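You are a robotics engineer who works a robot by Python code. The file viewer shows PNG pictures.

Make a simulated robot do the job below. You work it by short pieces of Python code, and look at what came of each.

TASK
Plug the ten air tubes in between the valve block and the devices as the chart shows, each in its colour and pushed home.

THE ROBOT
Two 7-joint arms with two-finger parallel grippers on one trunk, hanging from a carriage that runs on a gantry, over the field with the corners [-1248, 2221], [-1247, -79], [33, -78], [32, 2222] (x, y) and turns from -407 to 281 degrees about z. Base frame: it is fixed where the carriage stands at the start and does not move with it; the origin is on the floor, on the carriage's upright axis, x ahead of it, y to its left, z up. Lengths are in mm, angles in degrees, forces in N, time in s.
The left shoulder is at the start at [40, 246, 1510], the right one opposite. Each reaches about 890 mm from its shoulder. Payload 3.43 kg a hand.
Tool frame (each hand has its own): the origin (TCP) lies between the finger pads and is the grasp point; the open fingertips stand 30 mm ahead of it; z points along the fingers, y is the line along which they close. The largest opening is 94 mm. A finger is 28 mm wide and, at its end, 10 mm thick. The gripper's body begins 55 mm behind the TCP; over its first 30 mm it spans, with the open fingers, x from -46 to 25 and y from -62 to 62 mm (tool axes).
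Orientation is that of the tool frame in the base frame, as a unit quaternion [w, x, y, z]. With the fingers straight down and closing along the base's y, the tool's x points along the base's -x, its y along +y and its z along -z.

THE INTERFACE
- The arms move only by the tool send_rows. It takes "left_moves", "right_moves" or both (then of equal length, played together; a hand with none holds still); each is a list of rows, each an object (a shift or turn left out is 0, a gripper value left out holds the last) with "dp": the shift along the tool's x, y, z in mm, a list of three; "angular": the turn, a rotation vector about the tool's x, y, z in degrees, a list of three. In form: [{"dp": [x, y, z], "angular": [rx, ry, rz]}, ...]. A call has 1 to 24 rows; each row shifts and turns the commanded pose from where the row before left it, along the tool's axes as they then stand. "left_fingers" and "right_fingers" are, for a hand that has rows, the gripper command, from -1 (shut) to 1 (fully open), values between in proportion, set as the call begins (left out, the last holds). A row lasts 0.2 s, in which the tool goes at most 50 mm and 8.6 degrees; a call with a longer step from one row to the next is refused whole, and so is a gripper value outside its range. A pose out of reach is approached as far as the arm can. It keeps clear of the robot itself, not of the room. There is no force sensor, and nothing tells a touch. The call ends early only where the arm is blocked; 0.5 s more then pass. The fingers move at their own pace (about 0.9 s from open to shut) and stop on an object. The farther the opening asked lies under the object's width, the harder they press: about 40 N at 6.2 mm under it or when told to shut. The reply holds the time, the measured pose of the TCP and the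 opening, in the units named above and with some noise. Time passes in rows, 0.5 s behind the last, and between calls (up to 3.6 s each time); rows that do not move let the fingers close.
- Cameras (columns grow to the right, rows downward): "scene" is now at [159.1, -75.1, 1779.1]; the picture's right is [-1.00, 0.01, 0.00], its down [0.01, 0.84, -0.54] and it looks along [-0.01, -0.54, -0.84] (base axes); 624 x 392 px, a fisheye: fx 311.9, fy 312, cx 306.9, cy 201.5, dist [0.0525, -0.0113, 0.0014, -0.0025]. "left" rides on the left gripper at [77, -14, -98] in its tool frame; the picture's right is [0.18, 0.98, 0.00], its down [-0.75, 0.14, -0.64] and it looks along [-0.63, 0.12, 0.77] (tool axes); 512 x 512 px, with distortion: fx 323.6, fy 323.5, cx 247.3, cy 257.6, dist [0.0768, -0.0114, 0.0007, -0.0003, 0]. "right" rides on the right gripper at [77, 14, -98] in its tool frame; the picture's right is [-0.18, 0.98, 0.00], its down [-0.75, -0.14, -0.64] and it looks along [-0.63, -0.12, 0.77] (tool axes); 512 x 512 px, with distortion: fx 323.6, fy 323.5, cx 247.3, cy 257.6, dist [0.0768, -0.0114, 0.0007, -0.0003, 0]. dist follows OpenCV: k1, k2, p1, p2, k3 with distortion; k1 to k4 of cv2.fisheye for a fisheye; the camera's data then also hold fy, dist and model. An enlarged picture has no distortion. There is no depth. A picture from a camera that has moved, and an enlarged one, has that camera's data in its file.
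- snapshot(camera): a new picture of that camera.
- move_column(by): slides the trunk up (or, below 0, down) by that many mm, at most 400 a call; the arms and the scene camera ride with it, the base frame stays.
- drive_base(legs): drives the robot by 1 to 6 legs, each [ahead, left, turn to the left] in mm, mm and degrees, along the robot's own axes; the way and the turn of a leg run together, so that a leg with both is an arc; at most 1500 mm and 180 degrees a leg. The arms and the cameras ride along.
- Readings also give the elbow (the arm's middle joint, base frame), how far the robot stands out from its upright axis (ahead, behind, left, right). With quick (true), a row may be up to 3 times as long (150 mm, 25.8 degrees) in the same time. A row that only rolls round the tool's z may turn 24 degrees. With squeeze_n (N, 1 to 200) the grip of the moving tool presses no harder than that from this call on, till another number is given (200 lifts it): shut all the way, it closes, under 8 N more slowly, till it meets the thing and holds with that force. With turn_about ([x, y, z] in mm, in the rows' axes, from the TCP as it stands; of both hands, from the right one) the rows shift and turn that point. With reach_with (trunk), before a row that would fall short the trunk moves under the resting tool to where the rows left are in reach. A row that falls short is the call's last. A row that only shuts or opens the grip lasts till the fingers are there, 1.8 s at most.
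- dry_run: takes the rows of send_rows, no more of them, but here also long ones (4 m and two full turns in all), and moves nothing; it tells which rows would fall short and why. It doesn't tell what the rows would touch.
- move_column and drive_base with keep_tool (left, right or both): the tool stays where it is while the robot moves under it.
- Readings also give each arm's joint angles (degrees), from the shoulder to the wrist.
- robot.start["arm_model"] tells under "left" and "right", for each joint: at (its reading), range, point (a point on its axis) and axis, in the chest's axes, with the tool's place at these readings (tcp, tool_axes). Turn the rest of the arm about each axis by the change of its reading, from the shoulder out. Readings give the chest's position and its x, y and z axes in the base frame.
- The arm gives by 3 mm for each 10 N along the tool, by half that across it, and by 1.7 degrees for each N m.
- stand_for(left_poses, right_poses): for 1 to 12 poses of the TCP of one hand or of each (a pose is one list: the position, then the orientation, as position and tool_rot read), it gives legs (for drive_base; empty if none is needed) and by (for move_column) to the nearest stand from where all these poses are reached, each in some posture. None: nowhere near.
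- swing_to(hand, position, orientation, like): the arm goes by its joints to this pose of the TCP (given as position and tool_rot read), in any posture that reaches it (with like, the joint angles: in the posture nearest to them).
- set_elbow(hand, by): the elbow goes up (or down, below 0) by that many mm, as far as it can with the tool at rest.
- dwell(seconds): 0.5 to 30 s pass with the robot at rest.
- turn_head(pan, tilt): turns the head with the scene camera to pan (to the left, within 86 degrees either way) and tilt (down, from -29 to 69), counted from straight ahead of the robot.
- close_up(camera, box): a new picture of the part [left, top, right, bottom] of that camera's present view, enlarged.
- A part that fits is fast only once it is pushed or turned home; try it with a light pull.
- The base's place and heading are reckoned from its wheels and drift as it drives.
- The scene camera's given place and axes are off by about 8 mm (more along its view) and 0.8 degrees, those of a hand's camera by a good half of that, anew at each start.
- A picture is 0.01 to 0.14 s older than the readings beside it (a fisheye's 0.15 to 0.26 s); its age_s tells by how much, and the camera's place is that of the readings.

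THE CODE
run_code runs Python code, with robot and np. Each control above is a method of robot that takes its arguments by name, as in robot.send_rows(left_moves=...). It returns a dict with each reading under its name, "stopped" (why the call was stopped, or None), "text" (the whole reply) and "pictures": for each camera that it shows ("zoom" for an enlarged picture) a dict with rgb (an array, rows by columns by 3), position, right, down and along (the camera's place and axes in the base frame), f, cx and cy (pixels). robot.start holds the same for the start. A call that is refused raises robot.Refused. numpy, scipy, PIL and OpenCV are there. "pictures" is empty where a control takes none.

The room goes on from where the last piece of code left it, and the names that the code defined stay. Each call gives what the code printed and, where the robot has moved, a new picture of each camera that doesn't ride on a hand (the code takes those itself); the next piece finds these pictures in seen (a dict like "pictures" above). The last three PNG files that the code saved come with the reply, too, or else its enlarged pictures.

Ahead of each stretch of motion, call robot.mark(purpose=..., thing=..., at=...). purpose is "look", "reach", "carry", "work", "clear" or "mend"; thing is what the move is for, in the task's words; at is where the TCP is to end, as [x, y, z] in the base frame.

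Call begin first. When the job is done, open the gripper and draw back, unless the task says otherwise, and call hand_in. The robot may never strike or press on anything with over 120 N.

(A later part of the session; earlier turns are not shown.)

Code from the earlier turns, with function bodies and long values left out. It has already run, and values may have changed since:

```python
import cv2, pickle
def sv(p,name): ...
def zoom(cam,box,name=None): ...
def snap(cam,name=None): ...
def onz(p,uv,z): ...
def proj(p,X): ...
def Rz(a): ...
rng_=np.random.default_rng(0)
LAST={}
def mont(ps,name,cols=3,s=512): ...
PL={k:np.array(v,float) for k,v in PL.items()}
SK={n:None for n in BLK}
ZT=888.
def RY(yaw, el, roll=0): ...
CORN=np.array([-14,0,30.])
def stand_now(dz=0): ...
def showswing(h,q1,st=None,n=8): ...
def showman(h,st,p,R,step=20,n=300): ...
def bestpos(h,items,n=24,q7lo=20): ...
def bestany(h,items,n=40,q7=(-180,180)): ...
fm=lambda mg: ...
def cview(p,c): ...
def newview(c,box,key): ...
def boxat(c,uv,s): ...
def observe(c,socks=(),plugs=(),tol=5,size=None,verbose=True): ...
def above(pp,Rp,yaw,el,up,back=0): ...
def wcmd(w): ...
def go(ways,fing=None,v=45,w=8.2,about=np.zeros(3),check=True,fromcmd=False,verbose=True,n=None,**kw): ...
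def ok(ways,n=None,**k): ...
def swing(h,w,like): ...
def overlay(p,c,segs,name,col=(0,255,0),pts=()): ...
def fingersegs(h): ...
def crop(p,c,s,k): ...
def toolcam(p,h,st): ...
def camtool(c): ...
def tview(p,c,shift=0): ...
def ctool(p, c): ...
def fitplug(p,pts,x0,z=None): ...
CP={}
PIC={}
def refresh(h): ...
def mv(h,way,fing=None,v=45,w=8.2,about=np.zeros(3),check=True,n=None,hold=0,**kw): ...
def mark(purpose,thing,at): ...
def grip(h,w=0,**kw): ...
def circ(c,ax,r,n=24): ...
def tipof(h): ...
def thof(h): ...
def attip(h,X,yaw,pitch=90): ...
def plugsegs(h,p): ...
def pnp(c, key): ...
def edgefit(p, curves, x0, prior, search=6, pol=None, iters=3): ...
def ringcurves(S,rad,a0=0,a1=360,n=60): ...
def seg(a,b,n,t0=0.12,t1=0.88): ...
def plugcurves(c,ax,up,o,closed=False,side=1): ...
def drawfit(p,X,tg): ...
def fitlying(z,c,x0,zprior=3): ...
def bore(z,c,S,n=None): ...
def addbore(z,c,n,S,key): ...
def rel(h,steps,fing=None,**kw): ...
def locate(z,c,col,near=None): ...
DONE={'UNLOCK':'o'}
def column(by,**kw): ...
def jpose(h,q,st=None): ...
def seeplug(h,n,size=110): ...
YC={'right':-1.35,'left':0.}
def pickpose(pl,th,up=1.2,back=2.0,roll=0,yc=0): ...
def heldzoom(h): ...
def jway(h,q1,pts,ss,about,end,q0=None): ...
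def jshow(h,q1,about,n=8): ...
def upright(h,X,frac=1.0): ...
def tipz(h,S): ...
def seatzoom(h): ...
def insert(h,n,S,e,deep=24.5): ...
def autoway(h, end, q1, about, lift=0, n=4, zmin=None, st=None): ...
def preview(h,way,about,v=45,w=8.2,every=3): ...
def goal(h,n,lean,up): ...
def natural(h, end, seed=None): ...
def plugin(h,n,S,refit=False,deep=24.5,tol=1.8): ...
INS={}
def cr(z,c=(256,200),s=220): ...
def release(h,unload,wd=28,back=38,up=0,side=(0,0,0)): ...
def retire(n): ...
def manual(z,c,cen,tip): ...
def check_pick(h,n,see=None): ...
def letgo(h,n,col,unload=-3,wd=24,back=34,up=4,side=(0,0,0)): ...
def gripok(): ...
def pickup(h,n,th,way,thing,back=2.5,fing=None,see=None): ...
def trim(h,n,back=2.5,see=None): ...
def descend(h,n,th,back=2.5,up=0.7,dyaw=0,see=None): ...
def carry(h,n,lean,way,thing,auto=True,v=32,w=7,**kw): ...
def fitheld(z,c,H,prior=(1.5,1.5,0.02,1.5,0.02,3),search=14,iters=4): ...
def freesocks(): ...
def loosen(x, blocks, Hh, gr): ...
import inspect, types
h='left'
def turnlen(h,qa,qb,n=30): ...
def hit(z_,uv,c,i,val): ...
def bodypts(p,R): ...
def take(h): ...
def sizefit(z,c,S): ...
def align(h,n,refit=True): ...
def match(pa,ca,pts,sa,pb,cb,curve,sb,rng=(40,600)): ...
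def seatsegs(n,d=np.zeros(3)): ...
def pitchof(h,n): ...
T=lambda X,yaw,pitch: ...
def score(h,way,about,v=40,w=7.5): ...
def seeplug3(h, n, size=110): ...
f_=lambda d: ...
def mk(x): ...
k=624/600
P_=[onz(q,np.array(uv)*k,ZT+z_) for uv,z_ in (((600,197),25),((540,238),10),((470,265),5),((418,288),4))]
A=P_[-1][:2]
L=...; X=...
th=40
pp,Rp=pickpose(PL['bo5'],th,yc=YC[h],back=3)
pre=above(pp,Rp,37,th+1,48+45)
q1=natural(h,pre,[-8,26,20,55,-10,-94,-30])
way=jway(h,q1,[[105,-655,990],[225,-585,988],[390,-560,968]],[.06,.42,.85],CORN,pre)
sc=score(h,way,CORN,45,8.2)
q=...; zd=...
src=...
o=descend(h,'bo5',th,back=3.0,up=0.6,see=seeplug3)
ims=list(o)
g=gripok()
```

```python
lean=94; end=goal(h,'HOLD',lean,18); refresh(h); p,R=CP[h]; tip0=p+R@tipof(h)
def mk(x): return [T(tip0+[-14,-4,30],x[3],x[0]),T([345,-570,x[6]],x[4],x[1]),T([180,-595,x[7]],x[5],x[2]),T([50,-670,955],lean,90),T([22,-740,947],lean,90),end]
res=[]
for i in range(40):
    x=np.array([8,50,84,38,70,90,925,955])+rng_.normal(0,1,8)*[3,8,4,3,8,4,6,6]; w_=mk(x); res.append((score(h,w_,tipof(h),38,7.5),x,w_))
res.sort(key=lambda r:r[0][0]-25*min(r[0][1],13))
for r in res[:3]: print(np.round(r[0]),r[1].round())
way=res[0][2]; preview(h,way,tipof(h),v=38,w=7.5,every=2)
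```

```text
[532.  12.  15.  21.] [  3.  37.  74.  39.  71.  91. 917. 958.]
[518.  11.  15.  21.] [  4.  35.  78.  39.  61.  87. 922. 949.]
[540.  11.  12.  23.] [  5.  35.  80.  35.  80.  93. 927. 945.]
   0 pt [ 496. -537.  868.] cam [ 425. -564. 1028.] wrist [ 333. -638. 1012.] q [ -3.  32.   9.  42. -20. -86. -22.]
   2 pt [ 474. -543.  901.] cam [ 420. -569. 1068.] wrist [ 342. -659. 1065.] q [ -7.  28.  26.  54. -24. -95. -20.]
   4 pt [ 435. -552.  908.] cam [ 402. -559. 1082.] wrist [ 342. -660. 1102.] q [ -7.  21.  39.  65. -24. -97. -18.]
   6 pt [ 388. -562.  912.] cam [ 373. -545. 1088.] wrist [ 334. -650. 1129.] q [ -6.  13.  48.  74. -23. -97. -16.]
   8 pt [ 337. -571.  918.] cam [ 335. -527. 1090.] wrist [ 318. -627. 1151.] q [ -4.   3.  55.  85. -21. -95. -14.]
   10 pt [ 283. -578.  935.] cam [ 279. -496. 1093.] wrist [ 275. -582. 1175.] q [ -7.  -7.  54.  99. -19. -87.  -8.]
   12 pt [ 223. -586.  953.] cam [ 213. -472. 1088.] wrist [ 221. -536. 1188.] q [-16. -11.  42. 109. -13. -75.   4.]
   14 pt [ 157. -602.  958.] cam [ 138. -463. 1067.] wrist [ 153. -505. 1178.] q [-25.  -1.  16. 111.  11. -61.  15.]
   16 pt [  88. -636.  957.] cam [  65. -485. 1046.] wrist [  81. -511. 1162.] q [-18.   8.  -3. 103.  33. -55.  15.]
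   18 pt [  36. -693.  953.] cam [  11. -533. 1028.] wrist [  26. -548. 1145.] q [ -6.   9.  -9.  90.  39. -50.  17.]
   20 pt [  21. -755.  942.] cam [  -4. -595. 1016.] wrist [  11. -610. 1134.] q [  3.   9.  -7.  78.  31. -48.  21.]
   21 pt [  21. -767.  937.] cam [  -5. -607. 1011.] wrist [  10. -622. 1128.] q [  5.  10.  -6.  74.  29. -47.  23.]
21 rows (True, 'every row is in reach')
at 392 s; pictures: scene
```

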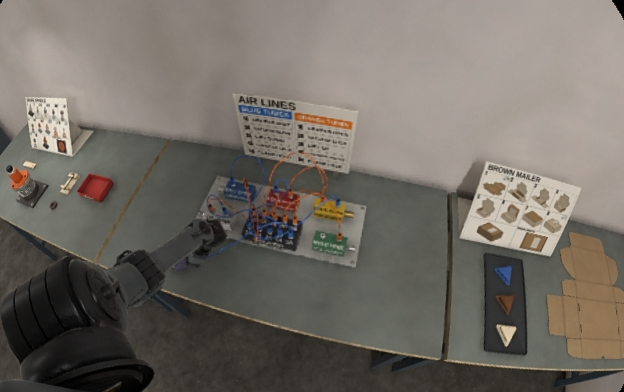

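```python
good=carry(h,'HOLD',lean,way,'blue tube 5A - CLAMP HOLD, plug to port HOLD',auto=False,v=38,w=7.5,hold=1); zc=zoom('scene',[195,150,375,330],'b.png')
```

```text
left 22 rows t=396.7 err [-1.3  0.9  1.3] [ 0.14 -0.03 -0.25] cam-read [ 0.2 -1.5  0.5] w 14.4 q [6, -1, 7, 74, 32, -42, 5]
held change [-0.12  0.02  0.   -0.73 -0.   -0.45] 0.76
Lv52 [('HOLD', [-0.0, -0.6])]
size cue [(np.float64(1.12), 1.0), (np.float64(0.33), 0.9)] -> 0.46
shift [-0.08 -0.15  0.25] [0.16 1.03 0.59] res 0.0 | tip-socket [-0.97  1.57 19.41] axis [-0.01  0.   -1.  ]
paused
at 397 s; pictures: scene, c.png, b.png
```

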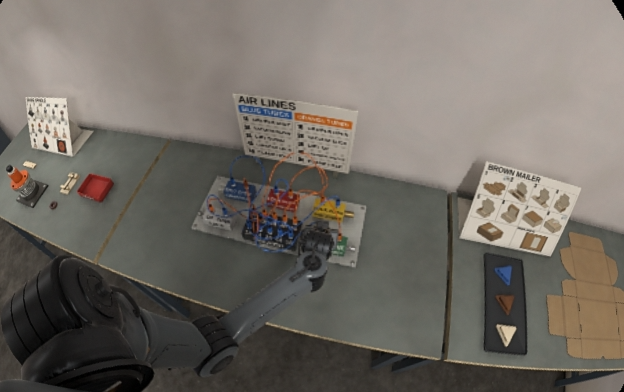

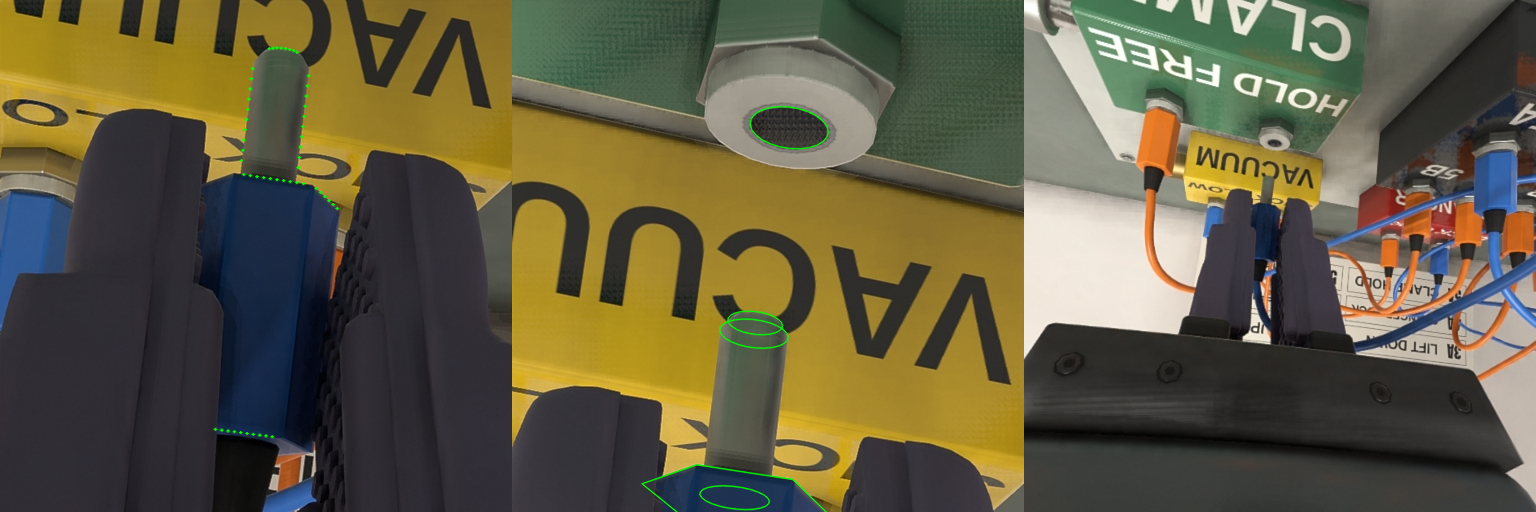

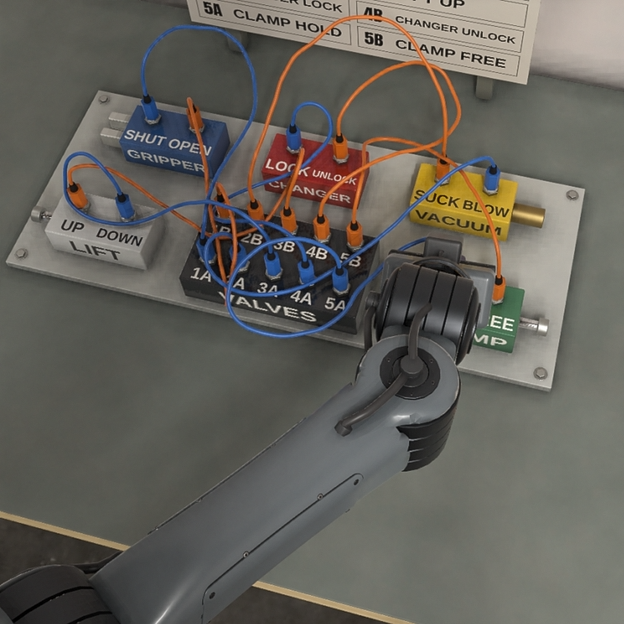

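```python
good=plugin(h,'HOLD',INS['S']); print(good)
```

```text
left 4 rows t=398.3 err [-0.7  0.7 -1.4] [-0.01  0.46 -0.04] cam-read [-2.2  0.2 -0.4] w 14.4 q [7, -1, 7, 71, 30, -39, 7]
held change [ 0.02 -0.07 -0.   -0.24  0.   -0.59] 0.81
Lv53 [('HOLD', [-0.8, 1.8])]
size cue [(np.float64(0.71), 0.98), (np.float64(-0.59), 0.8)] -> -0.14
shift [-0.53  0.25 -0.71] [0.17 1.08 0.5 ] res 0.01 | tip-socket [-0.51 -0.26  2.75] axis [-0.01  0.   -1.  ]
t=399.6 asked [  0.5   0.3 -10.2] cam [-0.2 -0.2 -8. ] read [ 0.  -0.8 -8.4] rot [-0.49 -0.4   0.15] w 14.4 None
entered [-0.34 -0.79 -5.06]
t=400.8 asked [  0.   0. -17.] cam [  0.4  -1.5 -10.2] read [ -1.2   0.6 -11.5] rot [-0.34  0.14 -0.1 ] w 14.4 None
pushed [ -0.06  -2.55 -15.16]
t=401.7 asked [ 0.  0. 12.] cam [1.1 0.7 1.6] read [0.6 0.6 0.8] rot [ 0.8   0.12 -0.27] w 14.4 None
pulled [  0.82  -1.18 -13.93]
True
at 402 s; pictures: scene, a.png
```

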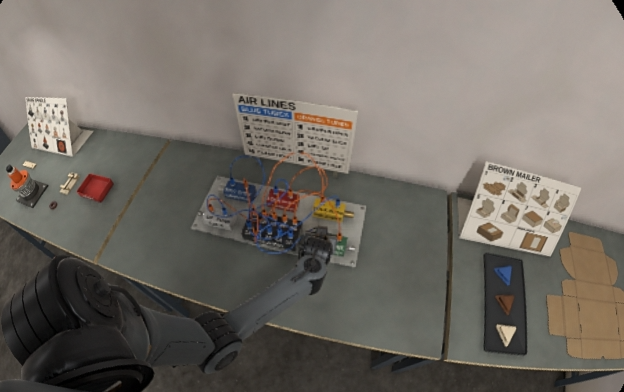

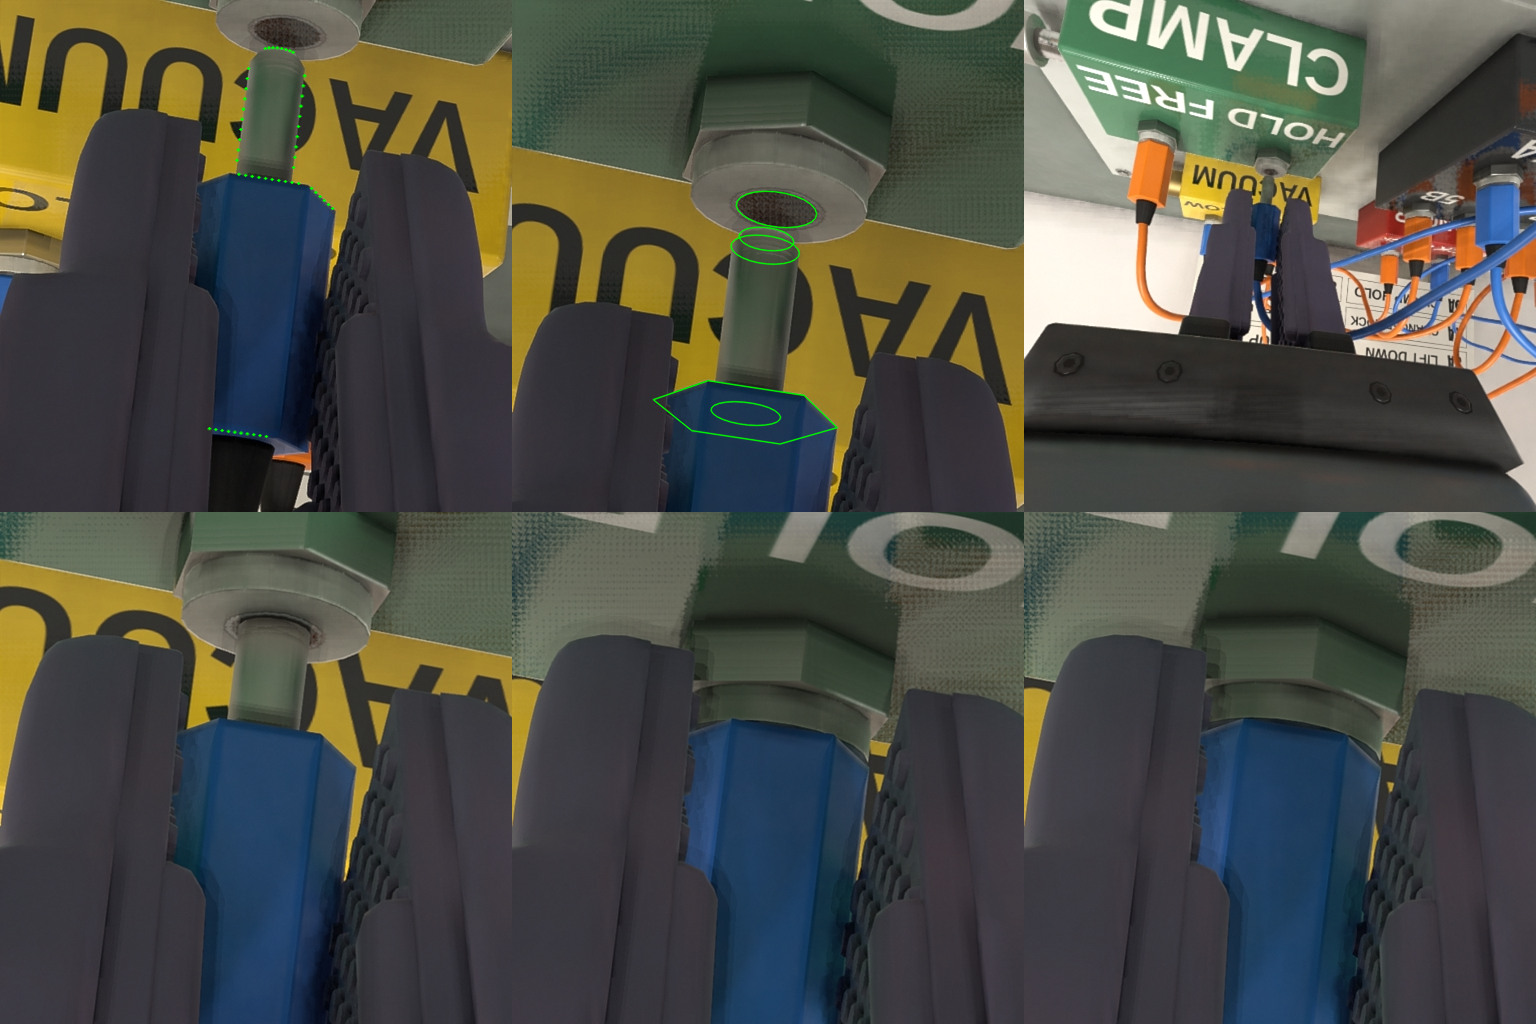

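```python
z=letgo(h,'HOLD','b',back=46,up=4,side=(-2,12,0)); zc=zoom('scene',[195,150,375,330]); mont([z,PIC[h],zc],'a.png',s=600); print(len(DONE),DONE)
```

```text
released t 403.3 [-3.8 41.7 37.4] w 24.4 None
20 {'UNLOCK': 'o', '4B': 'o', 'SUCK': 'o', '2B': 'o', 'FREE': 'o', '5B': 'o', '1B': 'o', 'OPEN': 'o', 'UP': 'o', '3B': 'o', '4A': 'b', 'LOCK': 'b', '2A': 'b', 'BLOW': 'b', '1A': 'b', 'SHUT': 'b', '3A': 'b', 'DOWN': 'b', '5A': 'b', 'HOLD': 'b'}
at 403 s; pictures: scene, a.png
```

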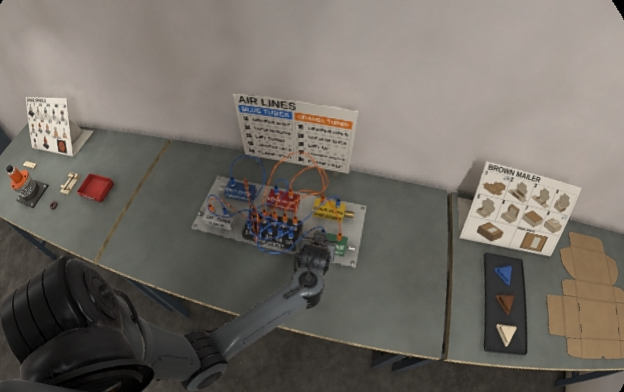

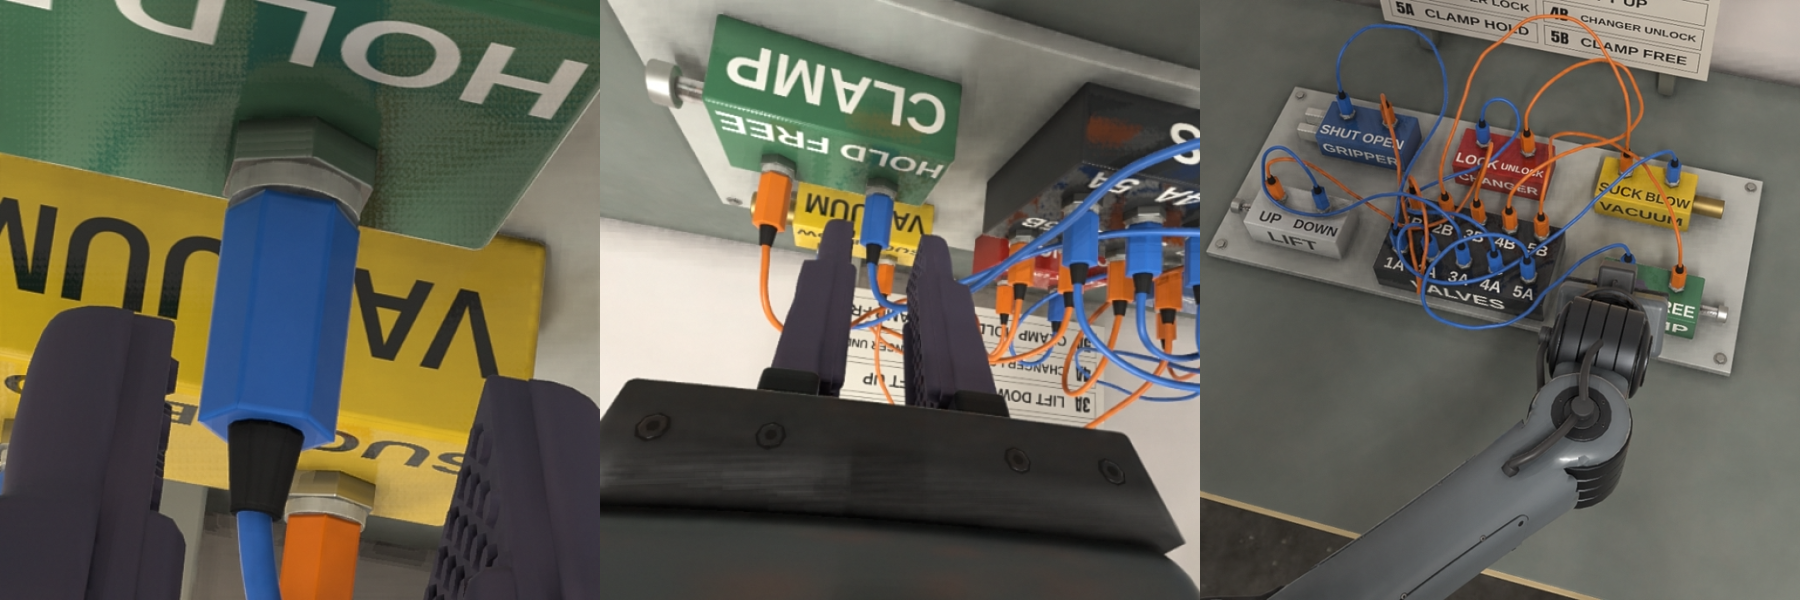

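```python
refresh(h); p,R=CP[h]; a=p+R@CORN; print(a)
R1=RY(100,129); R2=RY(116,124); w1=np.array([8,-670,1010.]); w2=np.array([5,-575,1030.])
way=[(w1-R1@CORN,R1),(w2-R2@CORN,R2)]
print(score(h,way,CORN,45,8.2))
mark('clear','the plugged-in tubes',way[-1][0])
r=mv(h,way,about=CORN,fing=94)
zc=zoom('scene',[185,130,375,320],'b.png'); sv(PIC[h],'a.png')
```

```text
[  16.9  -732.44  973.01]
(np.float64(146.56536780128565), np.float64(2.1851621545133497), np.float64(13.20312677881676), 6)
left 6 rows t=406.4 err [-0.9 -1.7 -1.1] [-0.22 -0.2   0.42] cam-read [-1.7 -0.2  0.3] w 93.8 q [18, 39, -66, 104, 32, -98, 94]
at 406 s; pictures: scene, b.png, a.png
```

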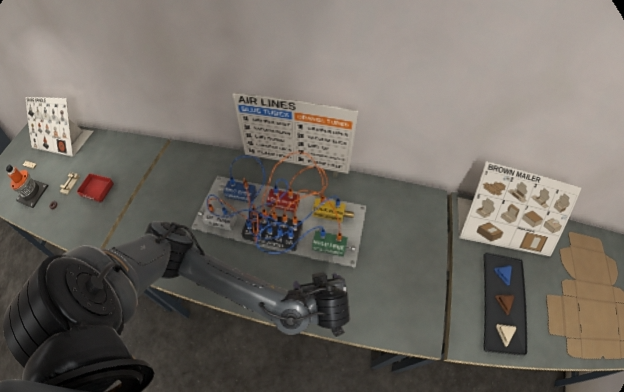

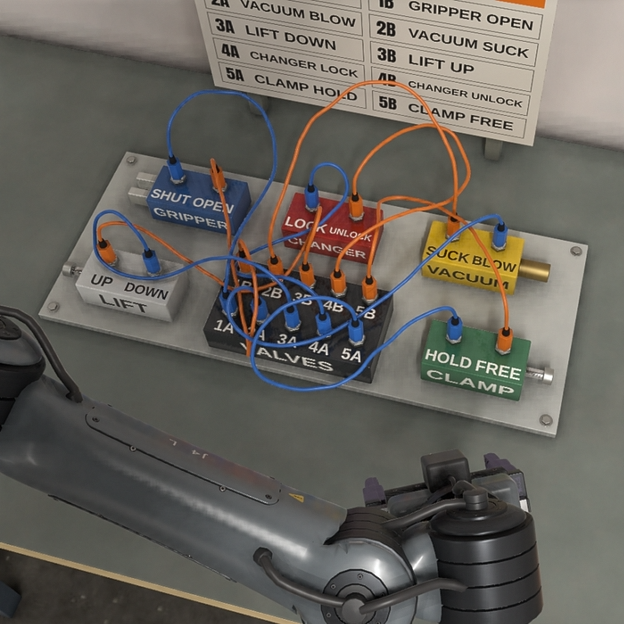

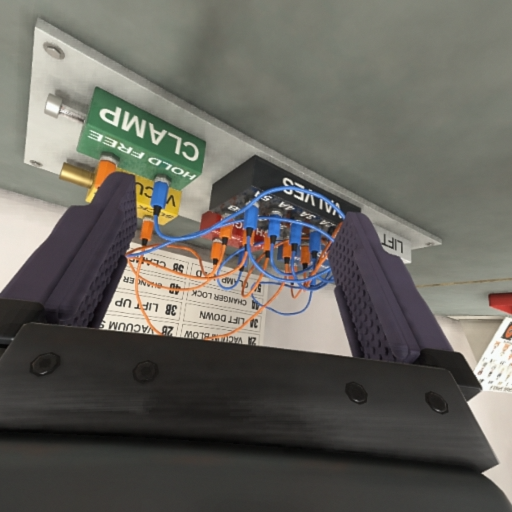

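```python
qs_=cview(snap('scene'),'S'); tiles=[]
order=['1A','SHUT','2A','BLOW','3A','DOWN','4A','LOCK','5A','HOLD','1B','OPEN','2B','SUCK','3B','UP','4B','UNLOCK','5B','FREE']
for n in order:
    z=zoom('scene',boxat('S',proj(qs_,SK[n]+[0,0,15])[0],50)); q=cview(z,'S'); uv=proj(q,SK[n]+[0,0,14])[0]
    x0,y0=int(round(uv[0]-45)),int(round(uv[1]-45)); im=cv2.resize(np.ascontiguousarray(z['rgb'][y0:y0+90,x0:x0+90]),(360,360),interpolation=cv2.INTER_CUBIC)
    for sg in seatsegs(n)[:3]:
        pts=((proj(q,sg)-[x0,y0]+0.5)*4).round().astype(np.int32); cv2.polylines(im,[pts],True,(0,255,0),1,cv2.LINE_AA)
    cv2.putText(im,n,(6,30),cv2.FONT_HERSHEY_SIMPLEX,1,(255,255,0),2); tiles.append(im)
mont(tiles,'a.png',cols=5,s=360)
zc=zoom('scene',[228,82,364,182],'b.png')
z1=zoom(h,[195,160,345,310]); z2=zoom(h,[70,130,200,260]); mont([z1,z2],'c.png',cols=2,s=800)
```

```text
at 406 s; pictures: a.png, b.png, c.png
```

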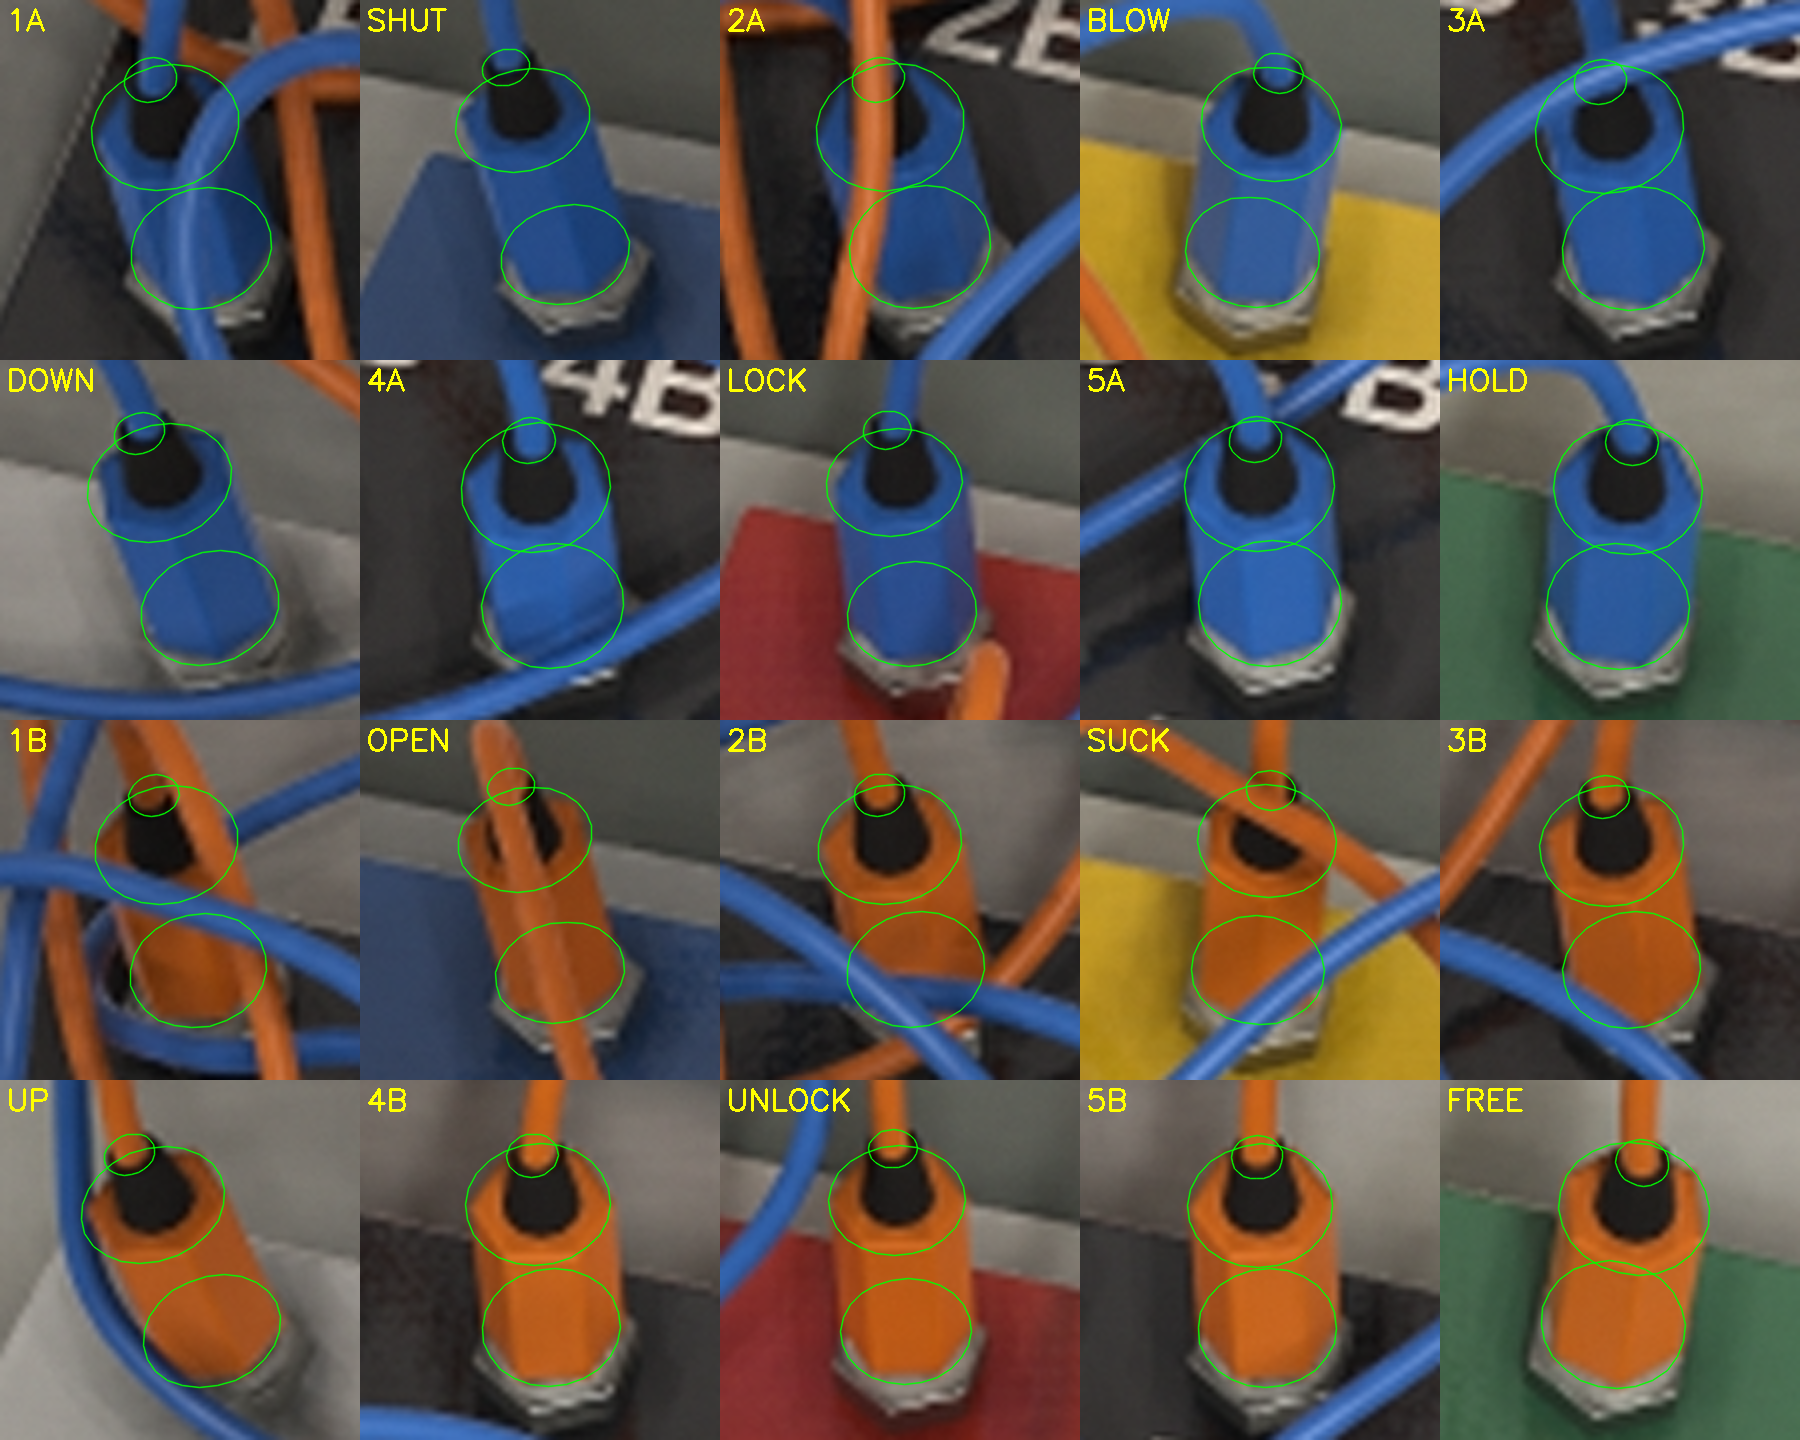

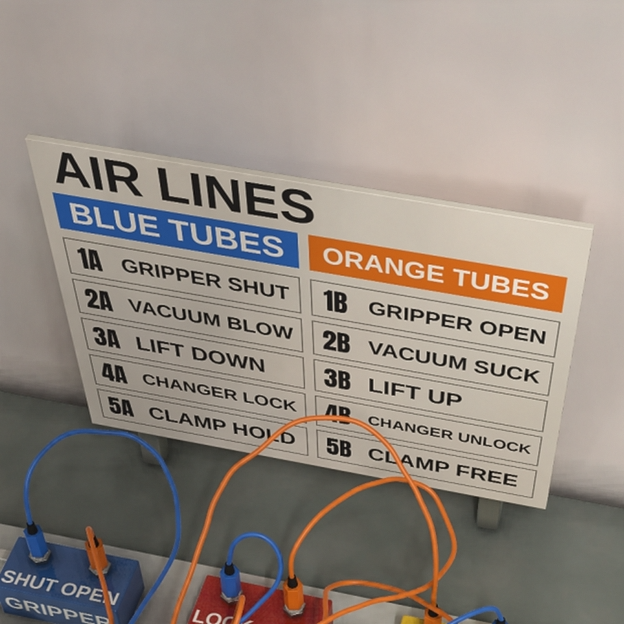

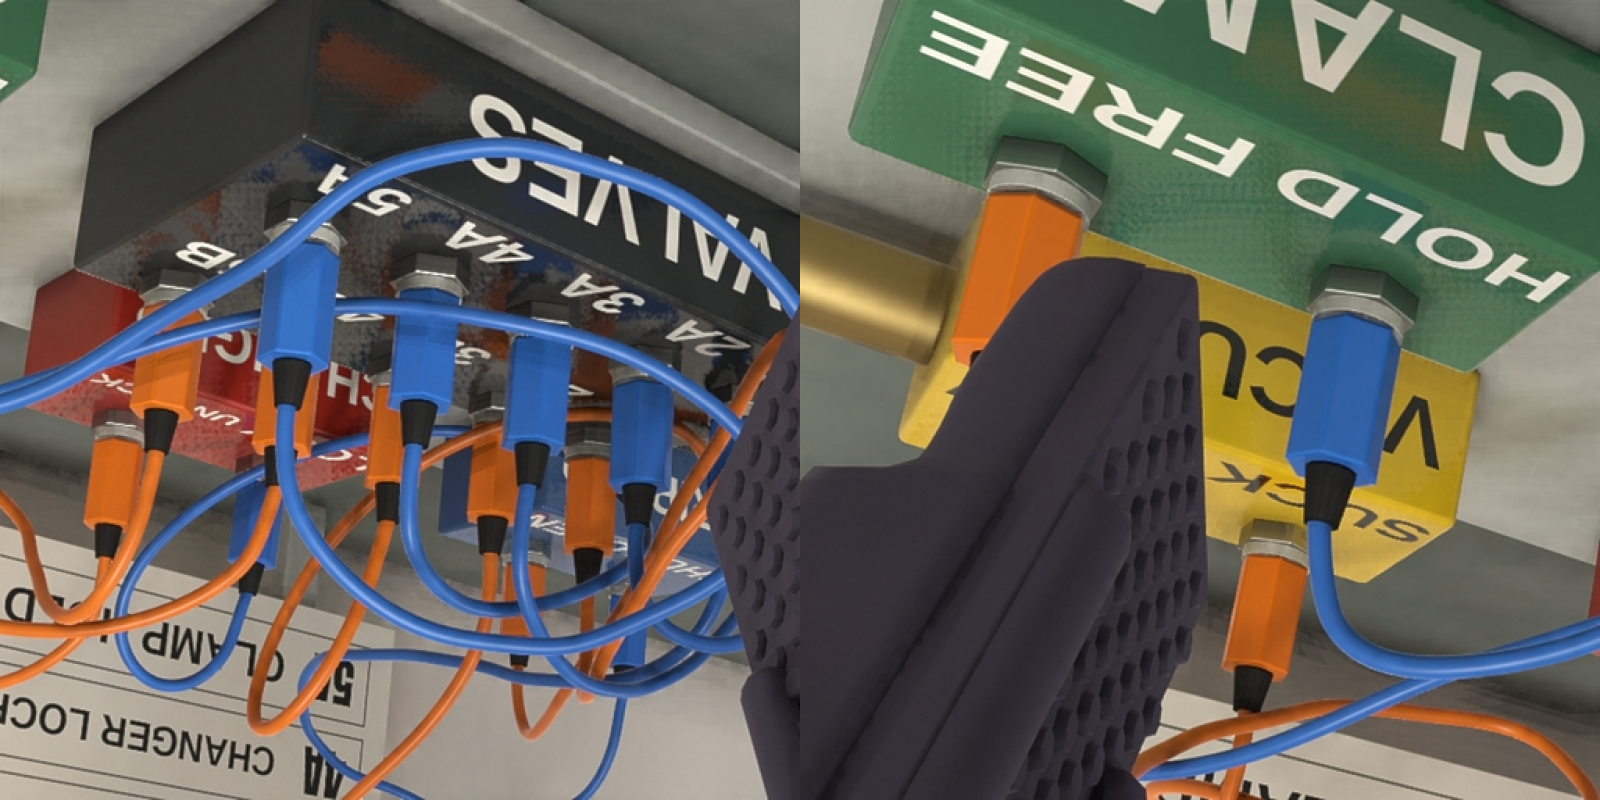

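Request:
hand_in()

```text
Handed in.
```

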